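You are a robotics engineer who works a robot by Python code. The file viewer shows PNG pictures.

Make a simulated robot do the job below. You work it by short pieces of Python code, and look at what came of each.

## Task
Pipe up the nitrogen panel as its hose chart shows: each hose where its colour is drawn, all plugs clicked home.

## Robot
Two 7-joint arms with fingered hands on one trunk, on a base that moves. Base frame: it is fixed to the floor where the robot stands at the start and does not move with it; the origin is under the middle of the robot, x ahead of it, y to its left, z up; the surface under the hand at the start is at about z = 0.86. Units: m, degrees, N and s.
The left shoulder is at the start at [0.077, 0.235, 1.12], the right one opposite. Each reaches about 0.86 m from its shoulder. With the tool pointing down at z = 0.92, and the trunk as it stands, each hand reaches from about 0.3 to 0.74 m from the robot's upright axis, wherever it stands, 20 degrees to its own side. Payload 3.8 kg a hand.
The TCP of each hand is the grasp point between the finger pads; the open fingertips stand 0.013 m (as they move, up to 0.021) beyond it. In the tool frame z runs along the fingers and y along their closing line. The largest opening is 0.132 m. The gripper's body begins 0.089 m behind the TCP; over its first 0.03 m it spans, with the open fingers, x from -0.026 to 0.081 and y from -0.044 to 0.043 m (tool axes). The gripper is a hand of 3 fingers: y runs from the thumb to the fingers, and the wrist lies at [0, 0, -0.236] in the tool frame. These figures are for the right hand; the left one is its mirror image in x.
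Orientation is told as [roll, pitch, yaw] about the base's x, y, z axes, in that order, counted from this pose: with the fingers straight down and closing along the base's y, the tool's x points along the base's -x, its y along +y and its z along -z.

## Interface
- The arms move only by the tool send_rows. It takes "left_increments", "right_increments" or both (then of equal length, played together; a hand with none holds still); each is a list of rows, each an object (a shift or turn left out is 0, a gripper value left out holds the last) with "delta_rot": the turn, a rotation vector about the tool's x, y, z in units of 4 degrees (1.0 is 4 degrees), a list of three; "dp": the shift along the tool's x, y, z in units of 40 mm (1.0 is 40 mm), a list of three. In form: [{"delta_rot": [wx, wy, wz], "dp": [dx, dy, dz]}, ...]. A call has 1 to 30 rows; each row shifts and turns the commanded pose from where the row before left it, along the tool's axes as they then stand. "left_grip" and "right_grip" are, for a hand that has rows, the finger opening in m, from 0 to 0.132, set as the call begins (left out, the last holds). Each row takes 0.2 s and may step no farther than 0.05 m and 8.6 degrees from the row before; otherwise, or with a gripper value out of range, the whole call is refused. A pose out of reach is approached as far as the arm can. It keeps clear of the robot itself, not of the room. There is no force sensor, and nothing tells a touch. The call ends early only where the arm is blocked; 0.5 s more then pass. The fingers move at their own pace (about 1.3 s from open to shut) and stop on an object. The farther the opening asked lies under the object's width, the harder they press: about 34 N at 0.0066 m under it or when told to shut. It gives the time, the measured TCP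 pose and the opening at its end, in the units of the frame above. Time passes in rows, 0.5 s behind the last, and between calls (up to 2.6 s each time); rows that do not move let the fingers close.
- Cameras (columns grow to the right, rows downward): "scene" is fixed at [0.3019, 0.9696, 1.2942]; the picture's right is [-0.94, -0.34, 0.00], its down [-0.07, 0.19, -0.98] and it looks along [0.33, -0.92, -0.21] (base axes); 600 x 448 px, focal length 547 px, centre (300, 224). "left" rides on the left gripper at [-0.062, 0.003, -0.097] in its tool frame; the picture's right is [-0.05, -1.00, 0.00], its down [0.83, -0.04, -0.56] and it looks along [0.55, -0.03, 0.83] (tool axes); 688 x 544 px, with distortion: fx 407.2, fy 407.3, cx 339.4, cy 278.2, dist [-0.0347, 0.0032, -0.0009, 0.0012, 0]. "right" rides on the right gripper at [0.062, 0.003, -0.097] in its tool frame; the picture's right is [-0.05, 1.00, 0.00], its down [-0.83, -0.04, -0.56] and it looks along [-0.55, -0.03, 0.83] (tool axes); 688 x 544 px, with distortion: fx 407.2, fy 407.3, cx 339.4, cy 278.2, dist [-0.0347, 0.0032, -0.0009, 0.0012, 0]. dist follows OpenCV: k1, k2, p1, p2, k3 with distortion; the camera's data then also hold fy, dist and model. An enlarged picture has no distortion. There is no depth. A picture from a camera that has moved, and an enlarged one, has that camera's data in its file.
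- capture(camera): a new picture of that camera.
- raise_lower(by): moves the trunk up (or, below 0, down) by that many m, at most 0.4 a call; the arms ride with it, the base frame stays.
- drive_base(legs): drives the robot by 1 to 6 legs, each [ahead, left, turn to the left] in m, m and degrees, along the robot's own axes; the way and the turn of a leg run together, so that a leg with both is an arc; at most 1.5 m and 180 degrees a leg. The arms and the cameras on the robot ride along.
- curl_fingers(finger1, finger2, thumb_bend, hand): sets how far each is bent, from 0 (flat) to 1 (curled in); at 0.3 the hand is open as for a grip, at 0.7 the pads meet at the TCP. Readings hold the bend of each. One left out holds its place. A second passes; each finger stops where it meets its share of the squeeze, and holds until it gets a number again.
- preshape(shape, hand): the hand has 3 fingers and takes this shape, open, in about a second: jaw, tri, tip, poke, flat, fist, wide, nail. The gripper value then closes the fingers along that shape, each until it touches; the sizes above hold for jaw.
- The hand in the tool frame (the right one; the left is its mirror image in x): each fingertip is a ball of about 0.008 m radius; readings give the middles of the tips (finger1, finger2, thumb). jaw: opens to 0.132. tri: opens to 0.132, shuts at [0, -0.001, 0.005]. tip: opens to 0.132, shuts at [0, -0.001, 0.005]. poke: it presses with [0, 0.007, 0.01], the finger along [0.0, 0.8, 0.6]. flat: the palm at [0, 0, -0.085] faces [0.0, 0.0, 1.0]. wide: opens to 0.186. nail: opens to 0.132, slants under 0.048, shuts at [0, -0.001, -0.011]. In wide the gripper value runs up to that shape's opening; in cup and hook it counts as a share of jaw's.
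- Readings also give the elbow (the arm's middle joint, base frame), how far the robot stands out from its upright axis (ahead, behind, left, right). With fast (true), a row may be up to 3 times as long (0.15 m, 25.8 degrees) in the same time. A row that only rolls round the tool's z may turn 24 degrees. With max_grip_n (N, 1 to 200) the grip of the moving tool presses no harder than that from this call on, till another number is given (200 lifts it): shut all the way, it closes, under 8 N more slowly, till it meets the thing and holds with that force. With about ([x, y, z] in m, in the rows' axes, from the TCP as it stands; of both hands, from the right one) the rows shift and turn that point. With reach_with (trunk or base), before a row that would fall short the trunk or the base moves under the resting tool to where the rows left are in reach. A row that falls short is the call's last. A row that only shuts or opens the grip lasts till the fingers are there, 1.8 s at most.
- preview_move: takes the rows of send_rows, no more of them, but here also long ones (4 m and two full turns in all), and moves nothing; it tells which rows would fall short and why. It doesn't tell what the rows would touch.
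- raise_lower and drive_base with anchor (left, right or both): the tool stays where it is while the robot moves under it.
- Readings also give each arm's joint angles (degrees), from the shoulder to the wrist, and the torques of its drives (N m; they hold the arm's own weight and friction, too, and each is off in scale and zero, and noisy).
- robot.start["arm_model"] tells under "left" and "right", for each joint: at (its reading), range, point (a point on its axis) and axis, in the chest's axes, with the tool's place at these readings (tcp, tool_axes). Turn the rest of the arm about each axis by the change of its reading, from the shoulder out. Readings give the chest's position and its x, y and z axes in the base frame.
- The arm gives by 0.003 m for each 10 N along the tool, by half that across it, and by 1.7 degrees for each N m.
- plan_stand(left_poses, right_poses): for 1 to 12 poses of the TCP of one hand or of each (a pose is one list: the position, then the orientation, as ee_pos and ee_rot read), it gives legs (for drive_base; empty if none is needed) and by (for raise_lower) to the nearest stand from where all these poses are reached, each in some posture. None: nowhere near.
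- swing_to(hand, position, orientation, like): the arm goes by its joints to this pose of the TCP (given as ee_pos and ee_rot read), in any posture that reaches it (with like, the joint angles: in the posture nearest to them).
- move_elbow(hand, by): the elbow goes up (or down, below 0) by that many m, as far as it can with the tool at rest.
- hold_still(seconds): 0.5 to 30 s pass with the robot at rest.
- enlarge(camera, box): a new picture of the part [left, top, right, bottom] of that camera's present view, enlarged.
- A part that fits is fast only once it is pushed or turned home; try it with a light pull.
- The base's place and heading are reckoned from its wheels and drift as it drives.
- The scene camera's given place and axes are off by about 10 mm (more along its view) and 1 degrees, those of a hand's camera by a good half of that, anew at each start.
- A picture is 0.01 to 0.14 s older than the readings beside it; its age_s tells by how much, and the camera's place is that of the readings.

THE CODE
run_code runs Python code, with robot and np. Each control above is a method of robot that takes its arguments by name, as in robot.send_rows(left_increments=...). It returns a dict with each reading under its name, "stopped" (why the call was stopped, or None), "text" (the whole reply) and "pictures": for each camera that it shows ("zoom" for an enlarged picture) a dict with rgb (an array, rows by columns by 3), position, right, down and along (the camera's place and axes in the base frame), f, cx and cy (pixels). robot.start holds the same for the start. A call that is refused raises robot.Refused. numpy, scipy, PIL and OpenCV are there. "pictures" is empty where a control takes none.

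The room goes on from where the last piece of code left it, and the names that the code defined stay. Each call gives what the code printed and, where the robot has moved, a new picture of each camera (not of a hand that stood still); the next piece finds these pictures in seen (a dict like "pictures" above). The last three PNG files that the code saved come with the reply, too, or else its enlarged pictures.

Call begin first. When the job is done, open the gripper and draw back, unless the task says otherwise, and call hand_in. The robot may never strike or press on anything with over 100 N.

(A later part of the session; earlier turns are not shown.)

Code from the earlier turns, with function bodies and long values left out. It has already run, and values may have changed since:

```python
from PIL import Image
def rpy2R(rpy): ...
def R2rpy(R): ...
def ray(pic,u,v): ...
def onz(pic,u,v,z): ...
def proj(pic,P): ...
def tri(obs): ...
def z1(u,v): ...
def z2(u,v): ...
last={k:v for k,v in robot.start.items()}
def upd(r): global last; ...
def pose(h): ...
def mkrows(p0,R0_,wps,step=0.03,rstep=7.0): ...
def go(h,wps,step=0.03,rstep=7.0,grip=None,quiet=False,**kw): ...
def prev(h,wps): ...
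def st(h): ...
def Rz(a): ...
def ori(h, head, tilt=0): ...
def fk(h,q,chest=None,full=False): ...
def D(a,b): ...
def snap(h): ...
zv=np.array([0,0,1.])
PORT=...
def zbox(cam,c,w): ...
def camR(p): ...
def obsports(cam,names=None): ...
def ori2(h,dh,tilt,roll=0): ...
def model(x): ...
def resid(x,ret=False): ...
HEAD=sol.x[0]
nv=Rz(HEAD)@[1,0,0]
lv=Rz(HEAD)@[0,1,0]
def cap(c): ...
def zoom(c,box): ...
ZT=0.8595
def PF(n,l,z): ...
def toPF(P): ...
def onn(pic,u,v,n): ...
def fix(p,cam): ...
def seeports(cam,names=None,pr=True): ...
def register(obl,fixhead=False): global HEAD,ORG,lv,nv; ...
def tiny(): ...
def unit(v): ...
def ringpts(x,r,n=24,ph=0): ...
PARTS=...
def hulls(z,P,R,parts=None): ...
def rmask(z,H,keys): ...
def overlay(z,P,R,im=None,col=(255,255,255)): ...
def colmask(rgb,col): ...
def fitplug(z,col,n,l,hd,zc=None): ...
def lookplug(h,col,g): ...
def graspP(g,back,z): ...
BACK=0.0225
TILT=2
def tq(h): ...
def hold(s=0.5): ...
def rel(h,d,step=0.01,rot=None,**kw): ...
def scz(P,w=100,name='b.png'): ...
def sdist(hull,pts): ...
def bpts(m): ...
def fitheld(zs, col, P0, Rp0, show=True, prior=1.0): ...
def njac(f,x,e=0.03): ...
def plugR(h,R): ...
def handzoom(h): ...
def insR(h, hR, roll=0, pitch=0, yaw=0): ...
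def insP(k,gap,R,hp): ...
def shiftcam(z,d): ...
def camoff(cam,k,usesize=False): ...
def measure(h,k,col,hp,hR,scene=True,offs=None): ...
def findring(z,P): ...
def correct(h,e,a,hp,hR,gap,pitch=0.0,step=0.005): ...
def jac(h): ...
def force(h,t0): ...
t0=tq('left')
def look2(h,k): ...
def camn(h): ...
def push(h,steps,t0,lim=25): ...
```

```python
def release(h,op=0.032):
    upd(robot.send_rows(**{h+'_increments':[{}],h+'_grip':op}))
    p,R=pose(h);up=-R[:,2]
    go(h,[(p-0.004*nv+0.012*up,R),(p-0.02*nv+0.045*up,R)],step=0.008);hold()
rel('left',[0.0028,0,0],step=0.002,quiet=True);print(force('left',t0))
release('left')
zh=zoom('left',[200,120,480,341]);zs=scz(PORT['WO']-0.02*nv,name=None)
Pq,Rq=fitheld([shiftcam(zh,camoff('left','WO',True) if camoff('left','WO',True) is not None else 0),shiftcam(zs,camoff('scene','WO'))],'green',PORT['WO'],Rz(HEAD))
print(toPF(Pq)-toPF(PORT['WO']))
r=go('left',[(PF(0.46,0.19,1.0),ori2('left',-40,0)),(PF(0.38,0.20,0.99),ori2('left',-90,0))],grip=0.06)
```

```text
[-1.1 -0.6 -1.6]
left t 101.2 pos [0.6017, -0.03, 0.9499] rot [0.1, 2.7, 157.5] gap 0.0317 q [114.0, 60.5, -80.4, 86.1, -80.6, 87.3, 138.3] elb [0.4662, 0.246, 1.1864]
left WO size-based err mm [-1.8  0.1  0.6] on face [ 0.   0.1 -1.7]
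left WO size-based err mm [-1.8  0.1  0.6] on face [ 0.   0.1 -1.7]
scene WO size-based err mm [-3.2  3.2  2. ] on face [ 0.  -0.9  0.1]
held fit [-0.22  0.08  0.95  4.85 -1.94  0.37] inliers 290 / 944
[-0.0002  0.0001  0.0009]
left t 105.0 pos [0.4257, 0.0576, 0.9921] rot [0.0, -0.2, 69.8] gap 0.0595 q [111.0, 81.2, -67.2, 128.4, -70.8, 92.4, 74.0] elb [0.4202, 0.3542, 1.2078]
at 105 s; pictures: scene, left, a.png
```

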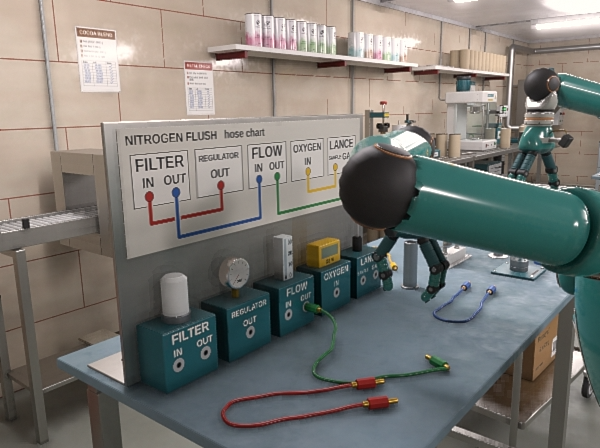

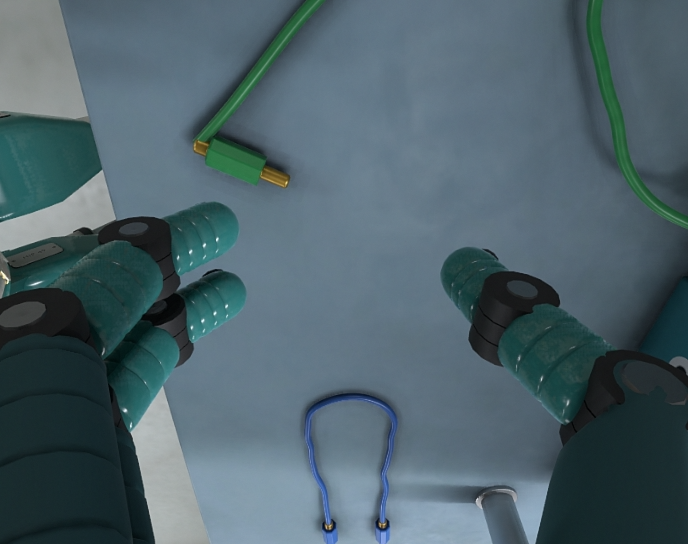

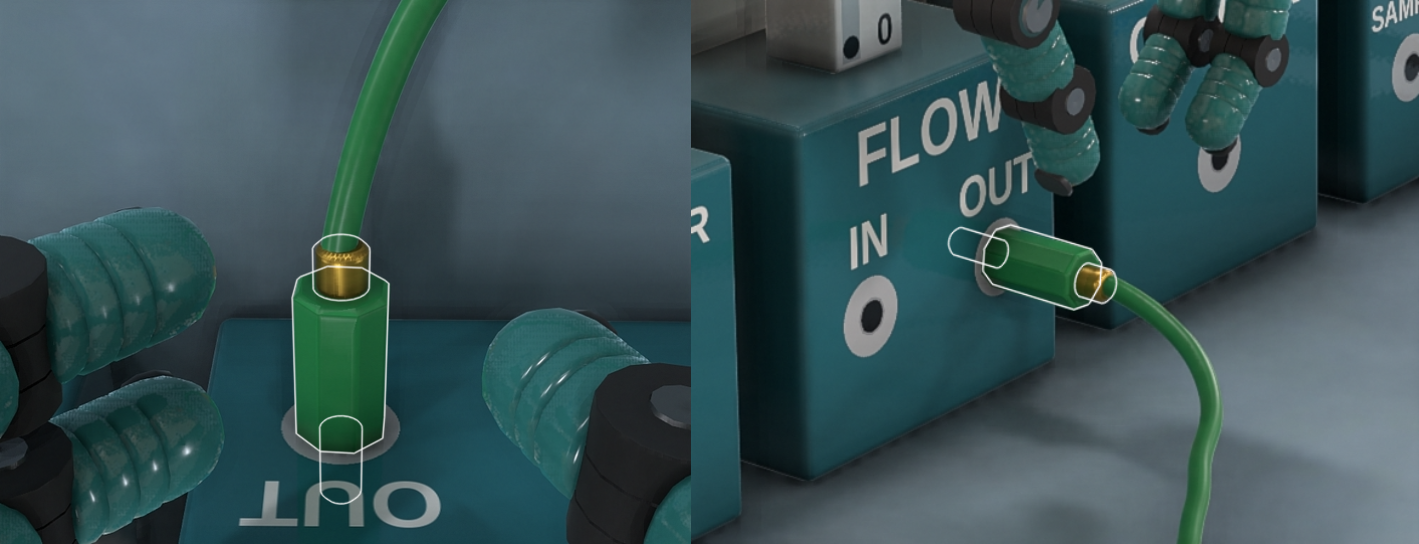

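```python
def guess(pic,tip,rear):
    a=toPF(onz(pic,*tip,ZT+.008));b=toPF(onz(pic,*rear,ZT+.008));d=unit(a-b)
    f=a-0.016*d;return np.array([f[0],f[1],np.degrees(np.arctan2(d[1],d[0]))])
g=guess(cap('left'),(289,182),(194,146));print(g)
prev('left',[(graspP(g,BACK,0.93),ori2('left',g[2],TILT))])
r=go('left',[(graspP(g,BACK,0.93),ori2('left',g[2],TILT))],grip=0.04);hold()
g=lookplug('left','green',g)
```

```text
[  0.3366   0.191  -19.6969]
every row is in reach
left fingertips at the last pose, as now bent (base frame): [[0.332, 0.055, 0.924], [0.351, 0.04, 0.926], [0.391, 0.106, 0.926]]
left t 108.2 pos [0.3667, 0.0754, 0.931] rot [0.1, 1.8, 139.8] gap 0.04 q [69.6, 63.1, -24.1, 143.7, -83.0, 114.8, 160.3] elb [0.4327, 0.3416, 1.0331]
plug green [334.94 189.77 -22.08] fill 0.97
at 109 s; pictures: scene, left, a.png
```

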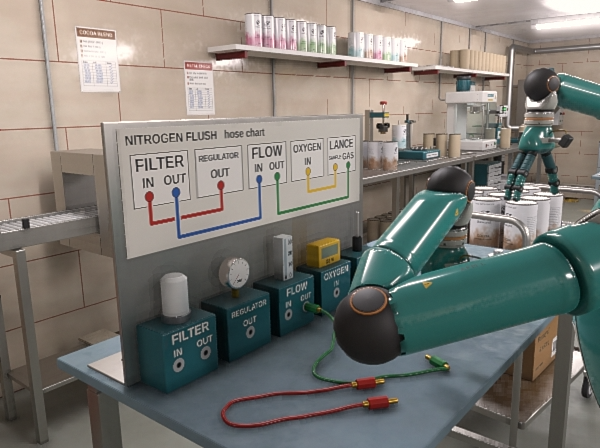

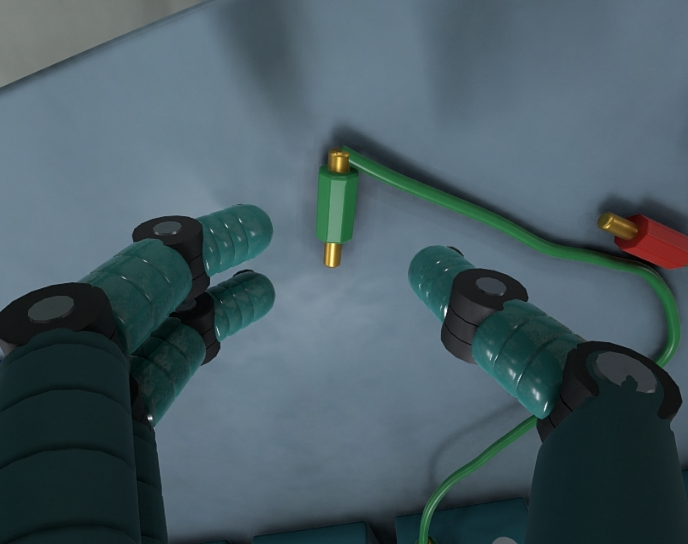

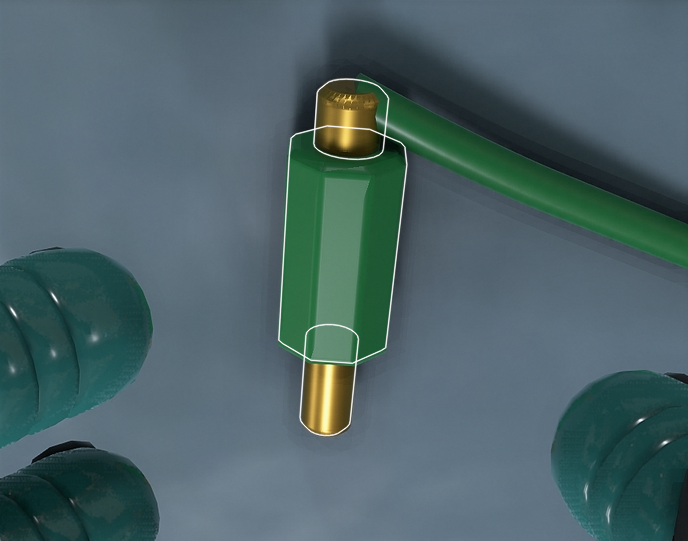

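```python
prev('left',[(graspP(g,0.0165,0.875),ori2('left',g[2],TILT))])
r=upd(robot.raise_lower(by=0.05,anchor='left'));st('left')
r=go('left',[(graspP(g,0.0165,0.895),ori2('left',g[2],0))],grip=0.026,step=0.012);hold()
g=lookplug('left','green',g)
```

```text
left hand would fall short: row 1 (row 1: joint 4, 6 at its end (1 is at the shoulder); short by 0.056 m and 2.0 degrees; another posture of the arm reaches the last pose; with reach_with the robot looks for a place from which the rows are in reach)
left fingertips at the last pose, as now bent (base frame): [[0.341, 0.061, 0.869], [0.358, 0.044, 0.869], [0.388, 0.095, 0.87]]
left t 109.4 pos [0.3668, 0.075, 0.931] rot [0.1, 1.7, 139.7] gap 0.04 q [69.7, 63.1, -24.2, 143.7, -83.0, 114.7, 160.3] elb [0.4282, 0.3408, 1.0346]
left t 110.7 pos [0.3692, 0.0728, 0.8937] rot [-0.4, 0.0, 137.8] gap 0.0238 q [69.0, 65.9, -33.4, 143.1, -89.3, 108.2, 155.6] elb [0.4271, 0.3496, 1.0361]
plug green [334.41 190.16 -22.09] fill 0.978
at 111 s; pictures: scene, left, a.png
```

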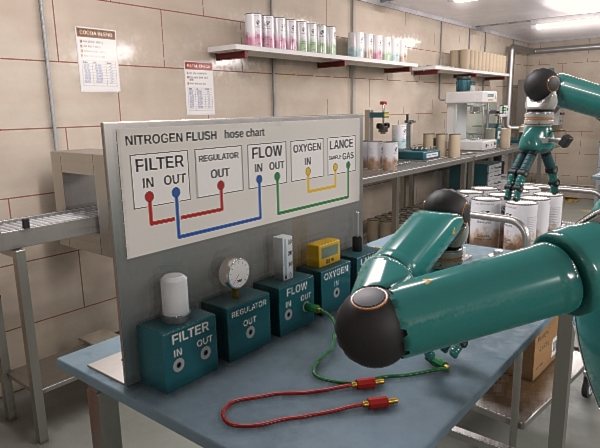

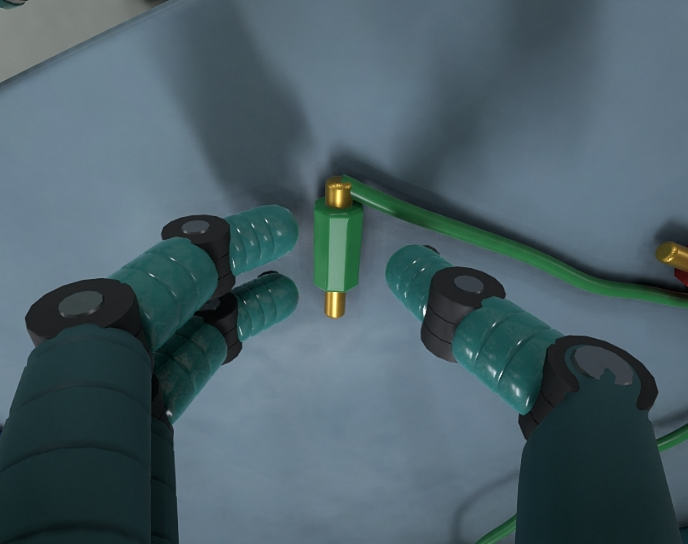

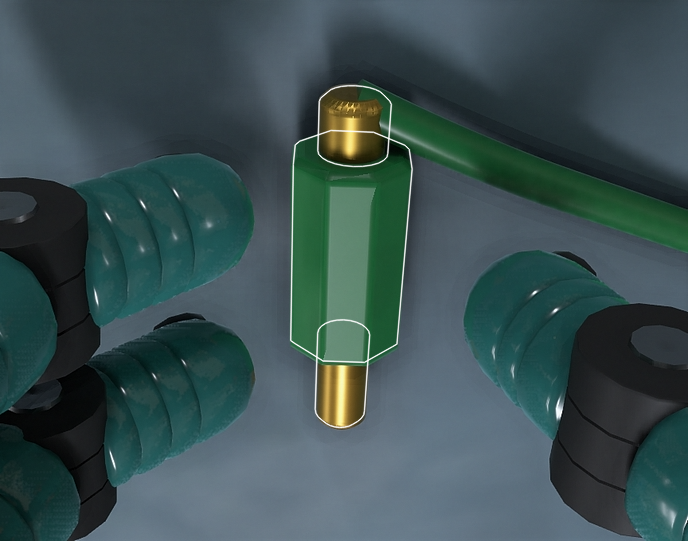

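```python
print(last['trunk travel left (down, up)'])
r=go('left',[(graspP(g,0.0165,0.8765),ori2('left',g[2],0))],step=0.006);hold();print(toPF(pose('left')[0]),toPF(graspP(g,0.0165,0.8755)))
Image.fromarray(handzoom('left')['rgb']).save('a.png')
if abs(pose('left')[0][2]-0.876)<0.002:
    upd(robot.send_rows(left_increments=[{}],left_grip=0.0,max_grip_n=15));st('left');print(last['left_fingertips'])
    Image.fromarray(handzoom('left')['rgb']).save('b.png')
```

```text
[-0.411, 0.071]
left t 112.2 pos [0.3682, 0.074, 0.8757] rot [0.3, 0.0, 137.3] gap 0.0258 q [68.8, 68.6, -38.8, 143.1, -92.3, 102.7, 153.7] elb [0.4189, 0.3593, 1.0439]
[0.3187 0.1971 0.8761] [0.3191 0.1964 0.8755]
left t 113.8 pos [0.3683, 0.074, 0.876] rot [0.3, 0.0, 137.2] gap 0.0112 q [68.9, 68.7, -38.7, 143.1, -92.2, 102.7, 153.7] elb [0.4219, 0.361, 1.0476]
[[-0.012, 0.0148, 0.0045], [0.0128, 0.0135, 0.0054], [-0.0003, -0.0148, 0.0032]]
at 114 s; pictures: scene, left, a.png, b.png
```

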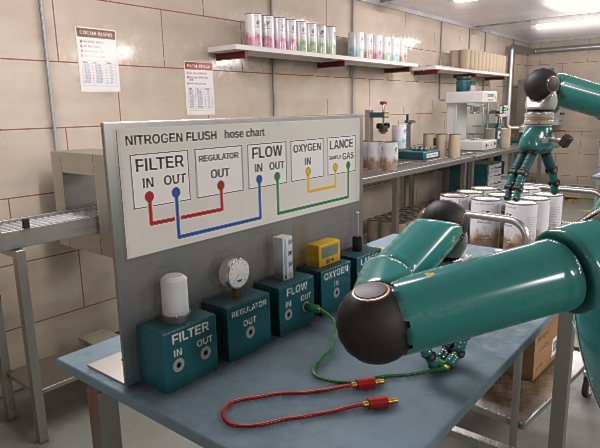

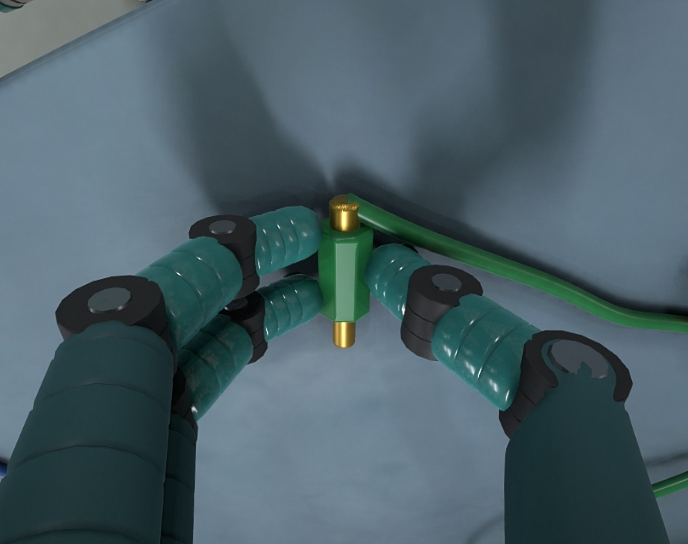

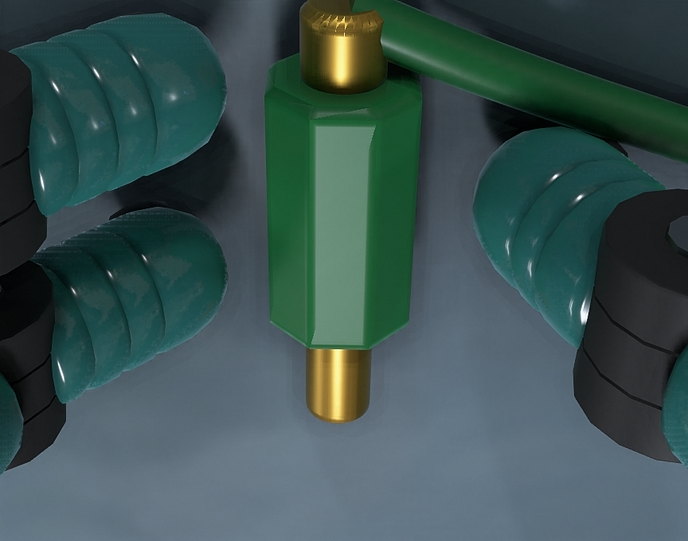

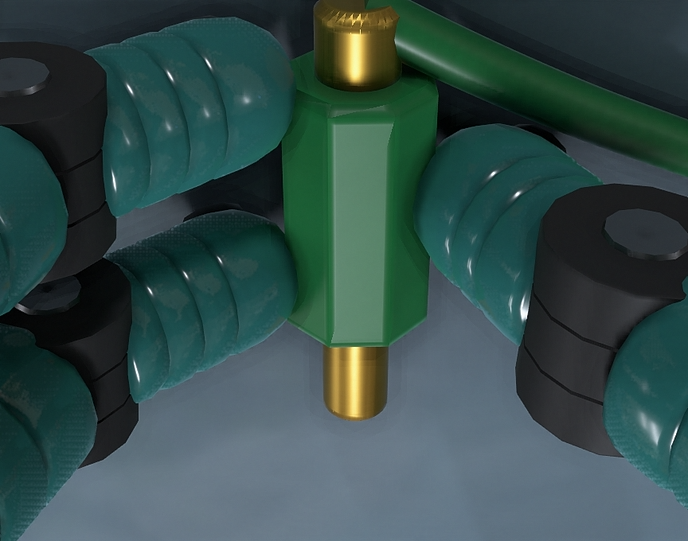

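```python
r=go('left',[(PF(0.325,0.195,0.91),ori2('left',-24,0)),(PF(0.42,0.12,0.92),ori2('left',-45,0)),(PF(0.485,0.02,0.90),ori2('left',-60,0))],step=0.012,rstep=4);hold();tiny()
```

```text
left t 119.3 pos [0.4654, -0.1509, 0.9011] rot [-0.1, 0.0, 99.9] gap 0.0113 q [101.1, 38.0, -62.4, 94.3, -94.6, 98.7, 107.1] elb [0.4719, 0.1459, 1.0959]
at 120 s; pictures: scene, left, a.png
```

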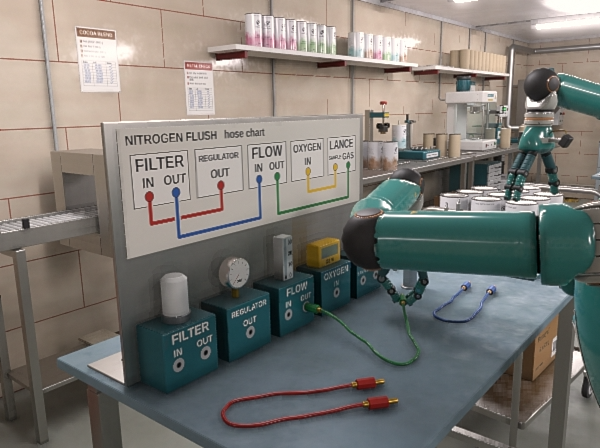

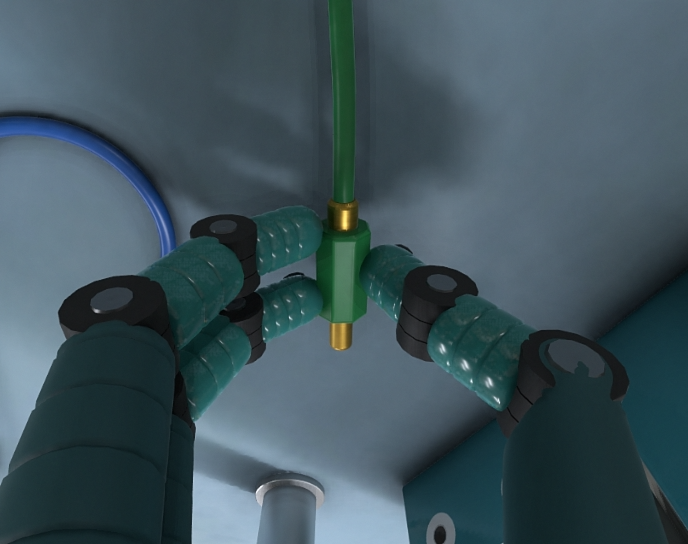

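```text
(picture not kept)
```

```python
p_,R_=pose('left');q=toPF(p_)
r=go('left',[(PF(q[0],q[1],0.876),R_)],step=0.005);hold()
upd(robot.send_rows(left_increments=[{}],left_grip=0.032));hold()
rel('left',[0,0,0.012],step=0.006);hold()
g=np.array([q[0]+0.0165*0.5,q[1]-0.0165*0.866,-60]);g=lookplug('left','green',g)
```

```text
left t 121.2 pos [0.4645, -0.1506, 0.8782] rot [-0.1, 0.0, 99.9] gap 0.0115 q [99.0, 37.7, -63.8, 94.4, -96.8, 96.7, 106.8] elb [0.4705, 0.1459, 1.081]
left t 124.2 pos [0.4622, -0.1503, 0.8877] rot [-0.1, 0.1, 99.9] gap 0.0319 q [99.9, 38.0, -63.1, 94.8, -95.8, 97.7, 107.1] elb [0.4703, 0.145, 1.0877]
plug green [496.03   6.98 -57.91] fill 0.964
at 125 s; pictures: scene, left, a.png
```

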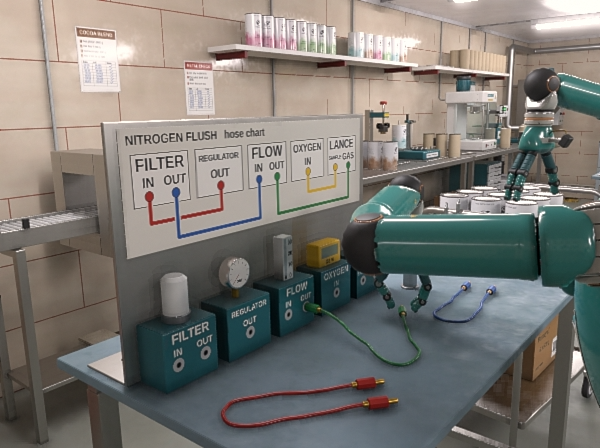

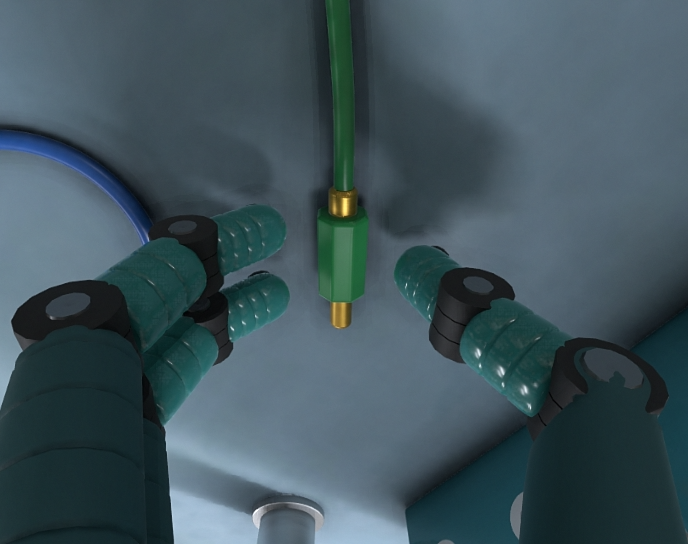

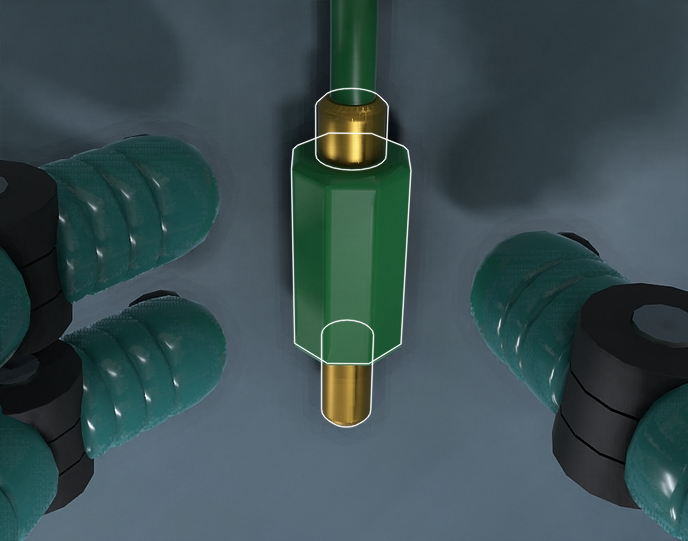

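```python
def pick(h,g,back=BACK,zg=0.8755,F=20):
    go(h,[(graspP(g,back,0.881),ori2(h,g[2],TILT))],step=0.006,quiet=True);hold()
    p=(pose(h)[0]);go(h,[(graspP(g,back,zg),ori2(h,g[2],TILT))],step=0.003,quiet=True)
    print('at',toPF(pose(h)[0]),'want',toPF(graspP(g,back,zg)))
    upd(robot.send_rows(**{h+'_increments':[{}],h+'_grip':0.0},max_grip_n=F));hold();print('gap',last[h+'_finger_gap'],last[h+'_fingertips'])
    p_,R_=pose(h);Pw=PF(g[0],g[1],ZT+0.008);Rw=Rz(HEAD+g[2])
    return R_.T@(Pw-p_),R_.T@Rw
def inhand(h,col,hp,hR,prior=8):
    p_,R_=pose(h);P,Rp=fitheld([handzoom(h)],col,p_+R_@hp,R_@hR,prior=prior)
    print('in tool',R_.T@(P-p_),R_.T@Rp[:,0]);return R_.T@(P-p_),R_.T@Rp
hp,hR=pick('left',g);print(hp,hR[:,0])
rel('left',[0,0,0.03],step=0.008);hold()
hp2,hR2=inhand('left','green',hp,hR)
Ri=insR('left',hR2,roll=-24,pitch=0.5)
prev('left',[(insP('LG',0.06,Ri,hp)+0.02*lv,Ri),(insP('LG',-0.016,Ri,hp),Ri)])
```

```text
at [0.4833 0.0261 0.8762] want [0.4841 0.026  0.8755]
gap 0.0105 [[-0.0117, 0.0097, 0.0046], [0.0122, 0.013, 0.0058], [-0.0007, -0.014, 0.004]]
[ 0.0228 -0.0007  0.0092] [ 0.9994 -0.0026  0.0332]
left t 129.7 pos [0.4634, -0.1434, 0.9052] rot [0.1, 1.9, 101.6] gap 0.0105 q [100.1, 40.4, -61.2, 97.4, -94.7, 97.8, 109.4] elb [0.4727, 0.1596, 1.0959]
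held fit [ 0.24  0.55  1.19 -3.86 -1.12  1.94] inliers 253 / 630
in tool [ 0.023  -0.0013  0.008 ] [ 0.9992 -0.0371  0.0147]
every row is in reach
left fingertips at the last pose, as now bent (base frame): [[0.517, -0.293, 0.907], [0.538, -0.304, 0.909], [0.537, -0.276, 0.899]]
at 130 s; pictures: scene, left, a.png
```

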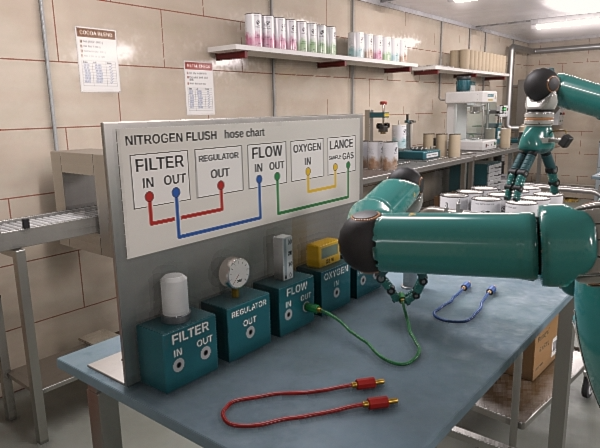

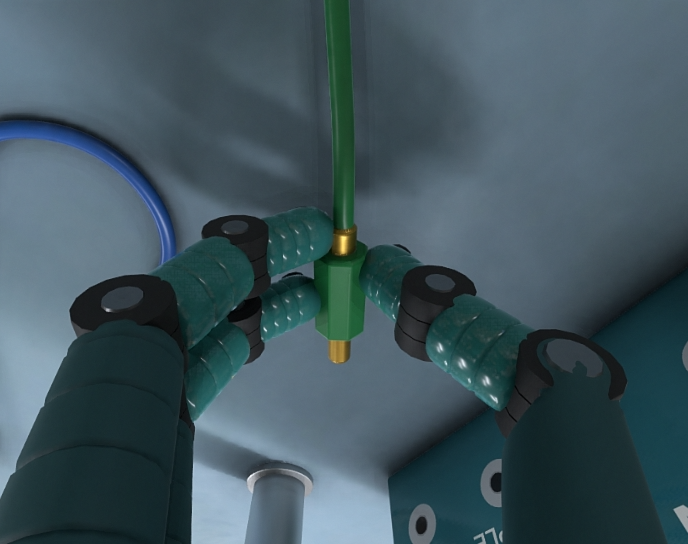

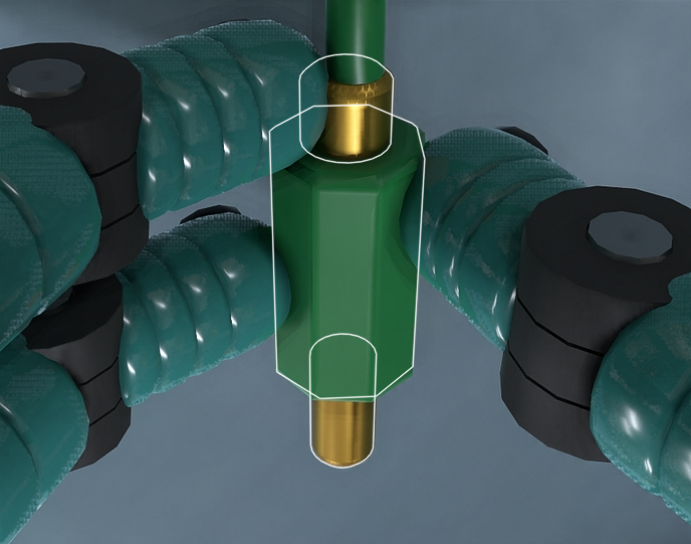

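```python
hp=(hp+hp2)/2;hR=hR2
r=go('left',[(PF(0.50,-0.02,0.92),Ri),(insP('LG',0.05,Ri,hp)+0.02*lv+0.004*zv,Ri),(insP('LG',0.04,Ri,hp)+0.004*lv,Ri)],step=0.012,rstep=5);hold()
scz(PORT['LG']-0.04*nv,w=140);tiny()
```

```text
left t 134.7 pos [0.4804, -0.2642, 0.9073] rot [24.0, 2.3, 158.3] gap 0.0102 q [96.5, 30.8, -54.2, 80.7, -96.3, 80.9, 154.7] elb [0.4595, 0.1165, 1.0612]
at 135 s; pictures: scene, left, b.png, a.png
```

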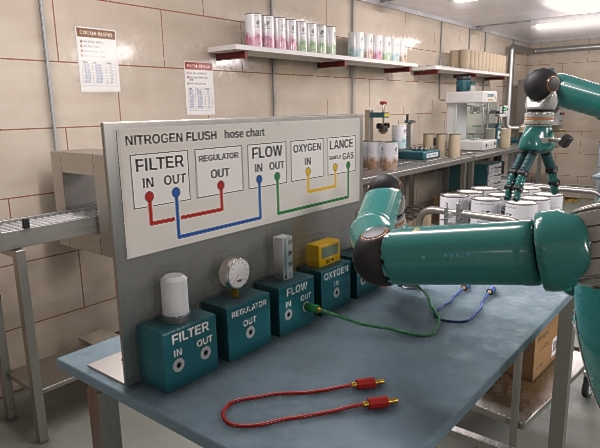

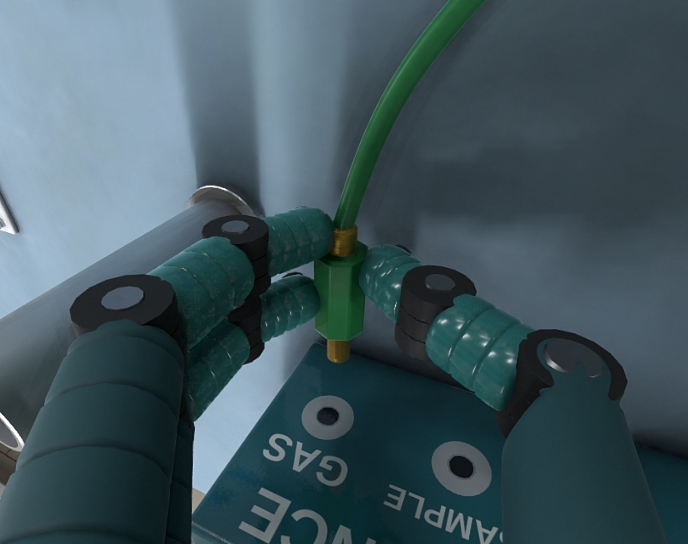

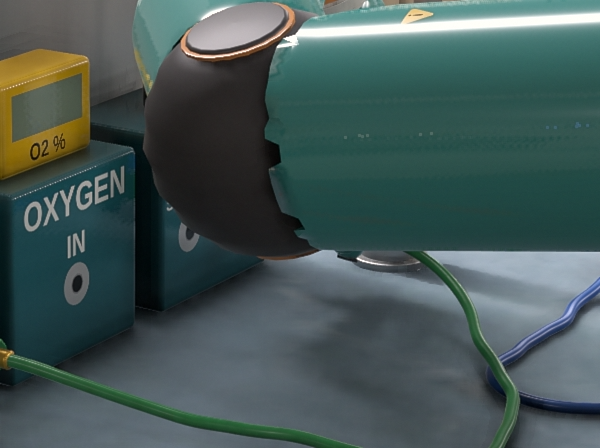

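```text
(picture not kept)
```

```python
r=upd(robot.move_elbow(hand='left',by=0.11));st('left');hold()
scz(PORT['LG']-0.04*nv,w=140);tiny()
```

```text
left t 136.7 pos [0.4808, -0.264, 0.9069] rot [24.0, 2.4, 158.4] gap 0.0102 q [118.6, 38.2, -89.9, 81.5, -68.3, 56.3, 151.4] elb [0.4645, 0.1206, 1.1747]
at 137 s; pictures: scene, b.png, a.png
```

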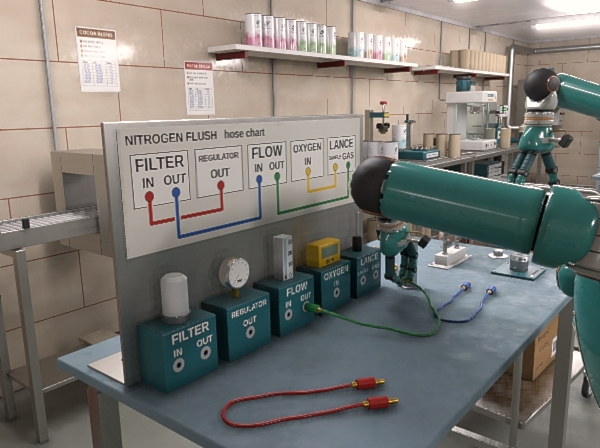

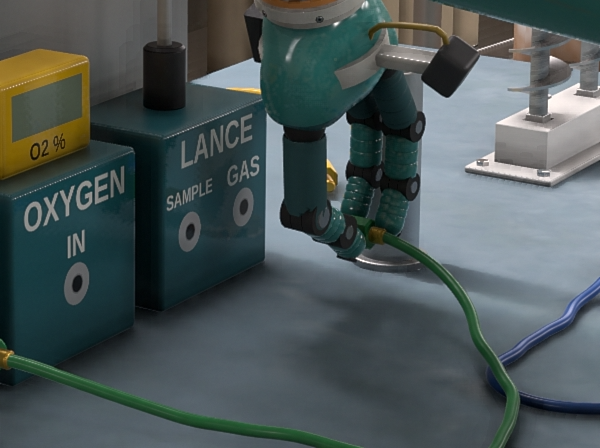

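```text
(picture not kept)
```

```python
z=zoom('scene',[335,190,455,280]);Image.fromarray(z['rgb']).save('b.png')
e,a,hp2,hR2=measure('left','LG','green',hp,hR)
```

```text
left LG size-based err mm [ 1.5 -0.1  1.5] on face [0.  0.4 2.5]
scene FI size-based err mm [-5.4  4.1  3.2] on face [ 0.  -0.1 -0.1]
scene FO size-based err mm [-3.2  2.8  1.9] on face [ 0.   0.1 -0. ]
scene RO size-based err mm [-3.7  3.8  2.2] on face [0. 0. 0.]
scene WI size-based err mm [-8.   8.9  4.8] on face [ 0.  -0.5  0. ]
scene WO size-based err mm [-3.2  3.2  2. ] on face [ 0.  -0.9  0.1]
scene OI size-based err mm [-6.1  6.8  3.8] on face [-0.  -1.9  0.1]
scene LS size-based err mm [-5.8  6.3  3.6] on face [ 0.  -3.   0.1]
held fit [ 1.52 -0.99  1.41  9.18  3.14 -0.68] inliers 298 / 1164
tip-port mm (n,l,z) [-38.45   4.53   0.01] yaw -1.5 pitch -1.9 dh [-1.4  0.6 -1.5]
in tool [ 0.0245 -0.0002  0.0071] [ 0.9972 -0.0259  0.0695]
at 137 s; pictures: b.png, a.png
```

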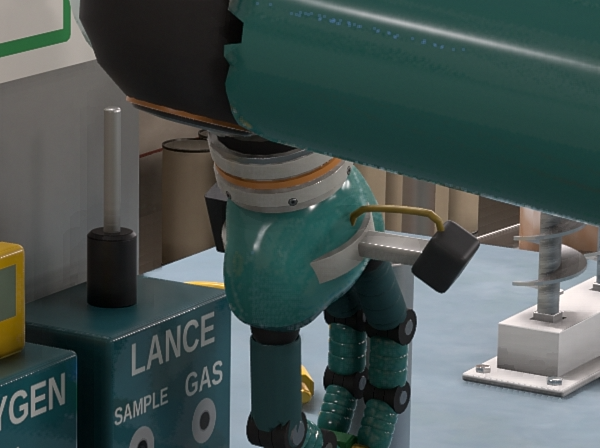

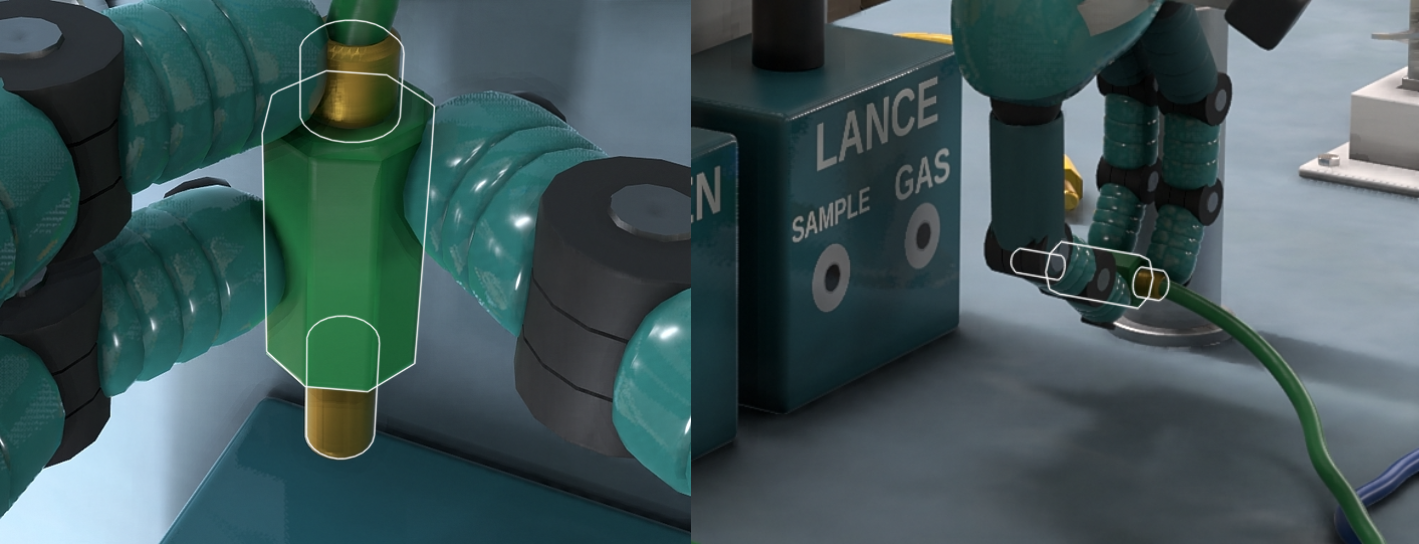

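```python
PARTS['collar']=np.vstack([ringpts(-.03,.0045),ringpts(-.0368,.0045),ringpts(-.038,.0033)])
def camoff(cam,k,usesize=False):
    if cam=='scene':
        o=seeports(cam,[k],pr=False)
        if k not in o: return SCOFF[k]
    else: o=seeports(cam,[k])
    if k not in o: return None
    f=o[k]
    X=f['X'] if usesize else f['o']+f['d']*((PORT[k]-f['o'])@f['d'])
    return PORT[k]-X
o=seeports('scene',pr=False);SCOFF={k:PORT[k]-(f['o']+f['d']*((PORT[k]-f['o'])@f['d'])) for k,f in o.items()}
print({k:(v*1000).round(1) for k,v in SCOFF.items()})
if 'LG' not in SCOFF: SCOFF['LG']=SCOFF['LS']+(SCOFF['LS']-SCOFF['OI'])*0.52
e,a,hp2,hR2=measure('left','LG','green',hp,hR)
correct('left',e,a,hp2,hR2,0.008);hold()
e,a,hp2,hR2=measure('left','LG','green',hp,hR)
```

```text
{'FI': array([0.1, 0. , 0. ]), 'FO': array([-0.1, -0.1,  0.1]), 'RO': array([-0., -0.,  0.]), 'WI': array([ 0.3,  0.2, -0.2]), 'WO': array([ 0.5,  0.3, -0.3]), 'OI': array([ 1. ,  0.5, -0.6]), 'LS': array([ 1.5,  0.6, -0.9])}
left LG size-based err mm [ 1.5 -0.1  1.5] on face [0.  0.4 2.5]
held fit [ 2.05 -0.96  0.89  8.87  3.23 -0.69] inliers 300 / 1155
tip-port mm (n,l,z) [-37.92   4.3   -0.48] yaw -1.6 pitch -2.0 dh [-1.4  0.6 -1.5]
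in tool [ 0.025  -0.0002  0.0076] [ 0.9971 -0.0257  0.071 ]
left t 139.0 pos [0.5069, -0.2798, 0.9054] rot [24.2, 4.2, 159.9] gap 0.0102 q [118.1, 35.3, -89.6, 74.6, -68.7, 56.6, 148.7] elb [0.4608, 0.1063, 1.1678]
left LG size-based err mm [-0.2  0.2  0.5] on face [-0.   0.1  0.3]
held fit [ 0.23 -0.33  1.21  6.32 -0.06 -0.83] inliers 320 / 1369
tip-port mm (n,l,z) [-8.02  0.67  1.24] yaw 1.1 pitch 3.0 dh [ 0.2 -0.3 -0.5]
in tool [ 0.0231 -0.0008  0.0073] [ 0.9997 -0.0227  0.0135]
at 140 s; pictures: scene, left, a.png
```

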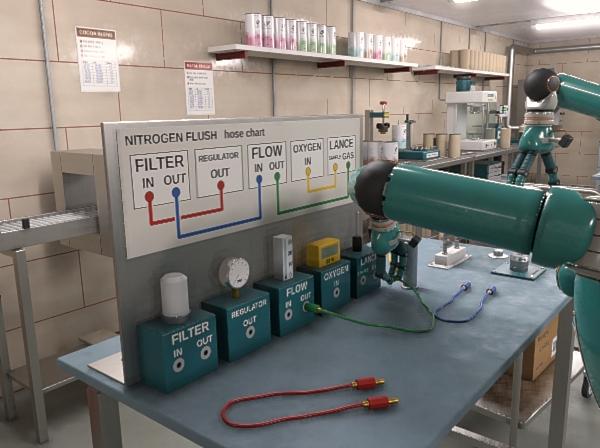

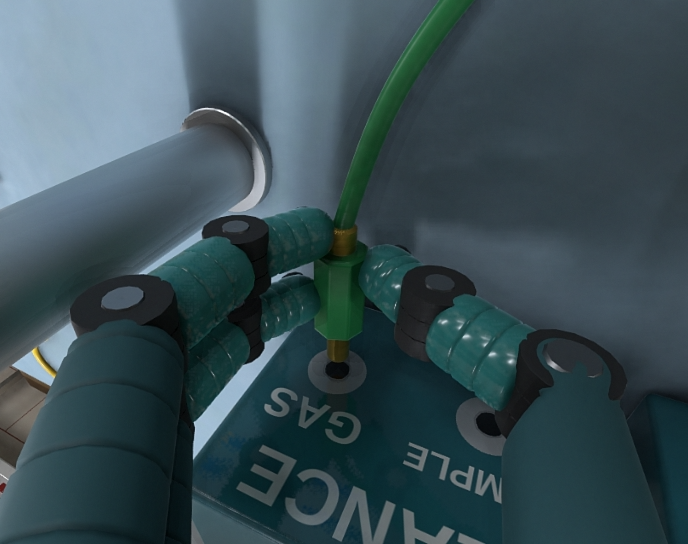

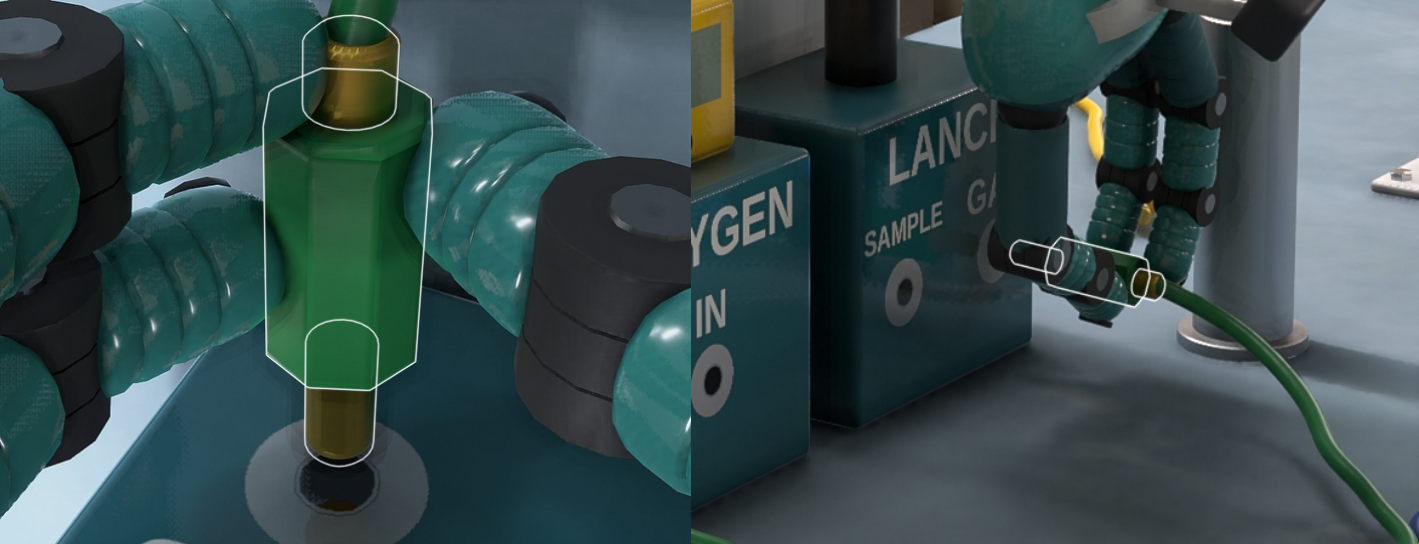

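```python
correct('left',e*np.array([1,0.8,0.6]),unit(nv+0.5*(a-nv)),hp2,hR2,0.003);hold();t0=tq('left')
push('left',[0.002]*4,t0,7)
look2('left','LG');tiny()
```

```text
left t 140.4 pos [0.5116, -0.2834, 0.9068] rot [24.0, 3.1, 159.3] gap 0.0102 q [117.6, 34.1, -88.7, 71.1, -67.0, 58.7, 145.8] elb [0.4596, 0.0966, 1.1635]
0.002 [ 0.5777 -0.0868  0.9063] [ 0.5076 -0.0487  0.9956] [-0.2 -0.8 -0.6] 0.0102
0.002 [ 0.5802 -0.0868  0.9063] [ 0.5095 -0.0493  0.9941] [ 0.1 -0.9 -0.8] 0.0102
0.002 [ 0.5818 -0.0856  0.906 ] [ 0.5119 -0.0495  0.9944] [ 0.3 -1.4 -0.5] 0.0102
0.002 [ 0.5822 -0.086   0.9059] [ 0.5122 -0.0499  0.9944] [ 0.9 -1.8 -0.5] 0.0102
at 143 s; pictures: scene, left, b.png, a.png
```

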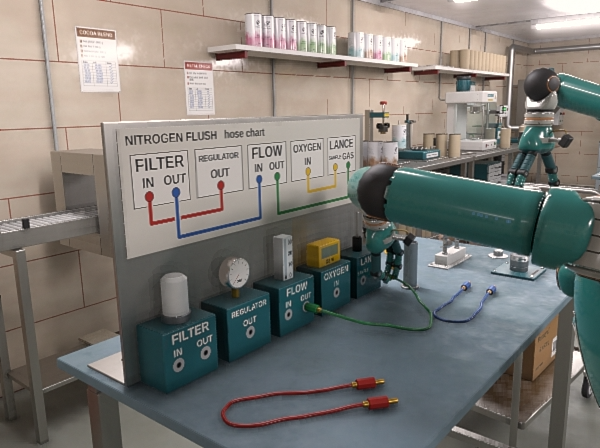

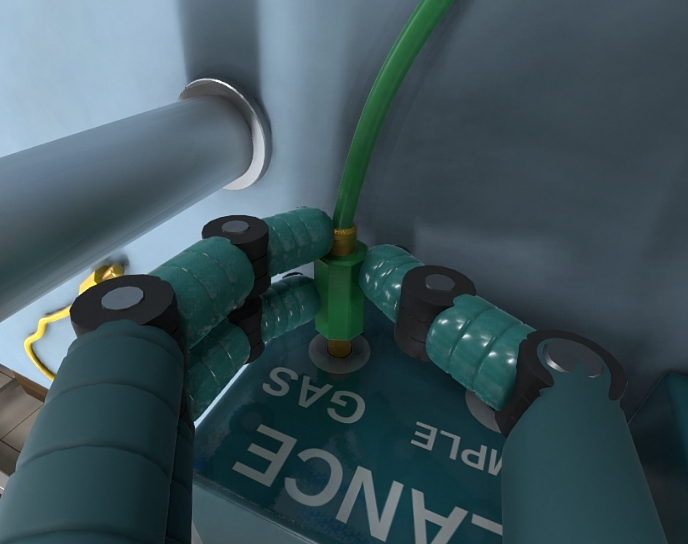

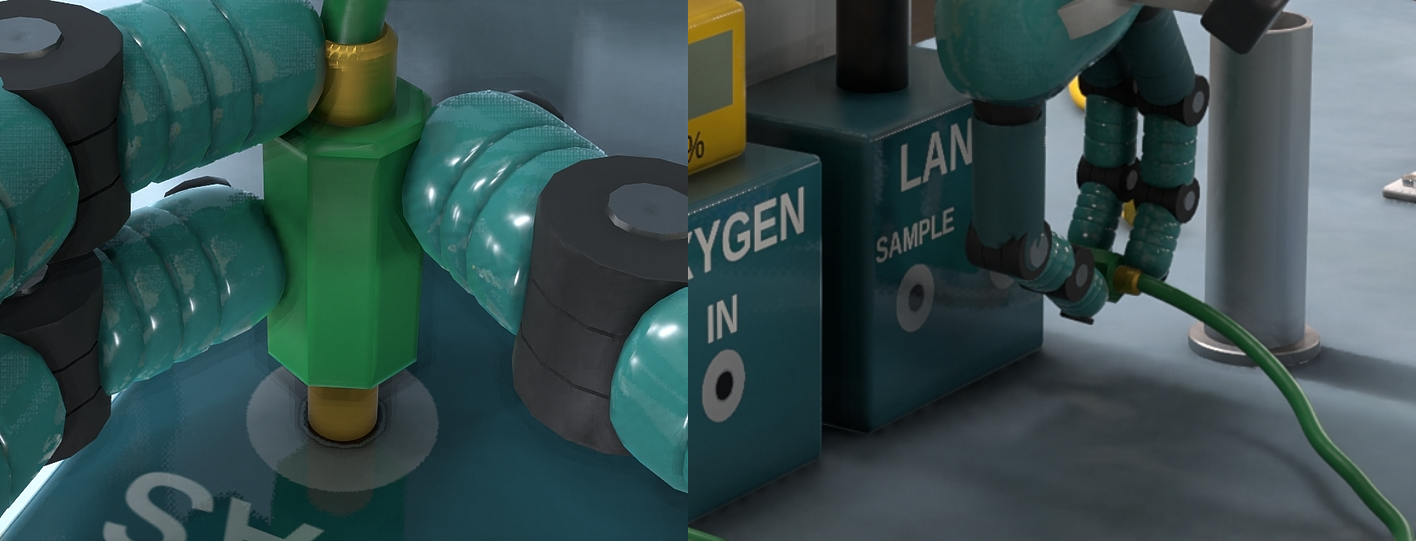

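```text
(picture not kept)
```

```python
push('left',[0.002]*5+[0.0015]*10,t0,16)
look2('left','LG');tiny()
```

```text
0.002 [ 0.584  -0.0872  0.9062] [ 0.5131 -0.0492  0.9943] [ 3.  -1.8 -0.3] 0.0102
0.002 [ 0.5844 -0.0854  0.9068] [ 0.515  -0.0492  0.9957] [ 4.9 -2.2  0.4] 0.0102
0.002 [ 0.5881 -0.0869  0.9062] [ 0.5177 -0.0493  0.9939] [ 3.4 -1.  -0.7] 0.0102
0.002 [ 0.5891 -0.0855  0.9058] [ 0.5187 -0.0484  0.9951] [ 4.8 -1.6 -0.6] 0.0102
0.002 [ 0.5883 -0.0854  0.9063] [ 0.5201 -0.0473  0.995 ] [ 7.3 -1.3 -0.8] 0.0102
0.0015 [ 0.589  -0.0856  0.9062] [ 0.5207 -0.0475  0.995 ] [ 8.9 -1.7 -0.7] 0.0102
0.0015 [ 0.5909 -0.087   0.9064] [ 0.5199 -0.0484  0.9942] [ 9.8 -2.4 -1.2] 0.0102
0.0015 [ 0.5914 -0.0872  0.9063] [ 0.5205 -0.0487  0.9942] [11.8 -2.8 -1.3] 0.0103
0.0015 [ 0.5921 -0.0873  0.9058] [ 0.5209 -0.0492  0.9944] [13.7 -2.7 -1.8] 0.0103
0.0015 [ 0.5963 -0.0874  0.9057] [ 0.5261 -0.0485  0.9948] [12.  -2.2 -1.6] 0.0103
0.0015 [ 0.5964 -0.0875  0.9058] [ 0.5262 -0.0485  0.9949] [12.7 -2.4 -1.5] 0.0103
0.0015 [ 0.5965 -0.0876  0.9059] [ 0.5266 -0.0486  0.9951] [15.4 -3.1 -1.9] 0.0103
0.0015 [ 0.5967 -0.0876  0.9059] [ 0.526  -0.0485  0.9958] [18.6 -4.1 -2.1] 0.0104
at 149 s; pictures: scene, left, b.png, a.png
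```

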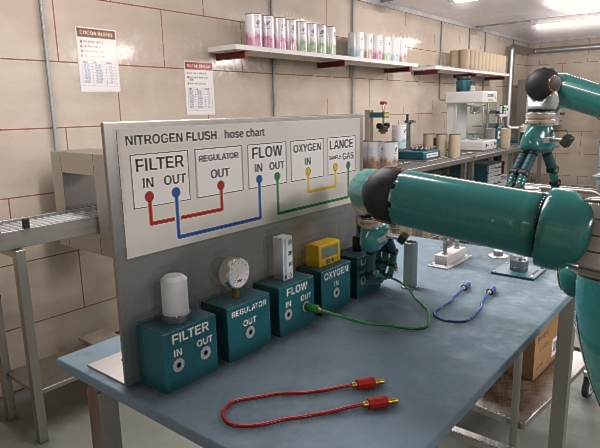

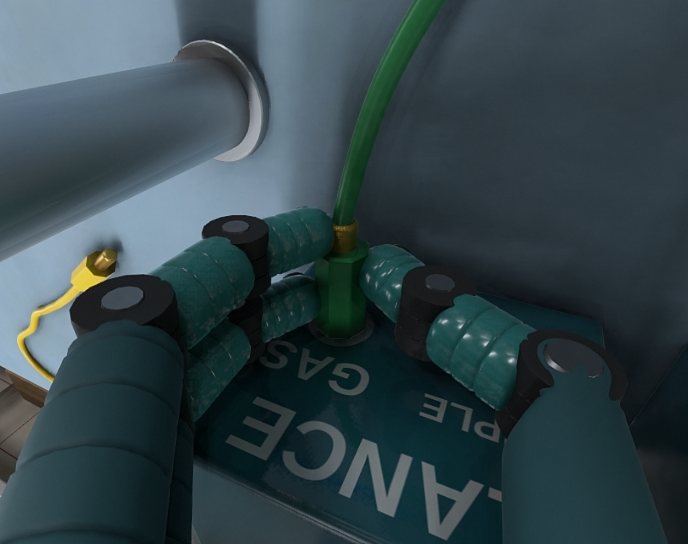

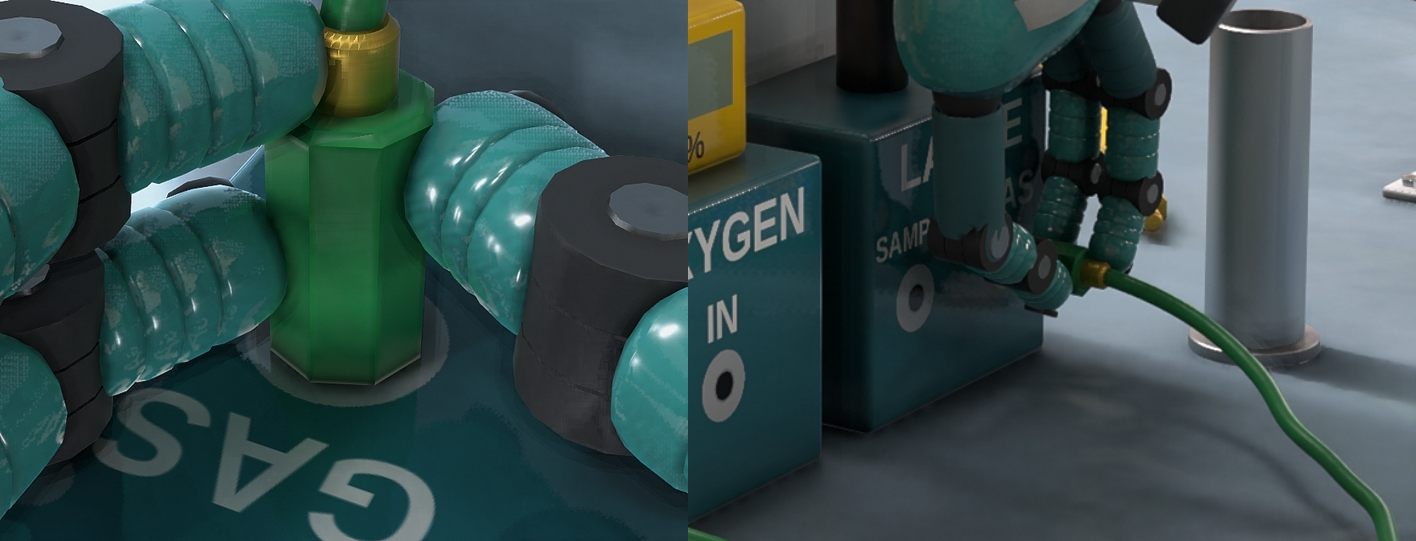

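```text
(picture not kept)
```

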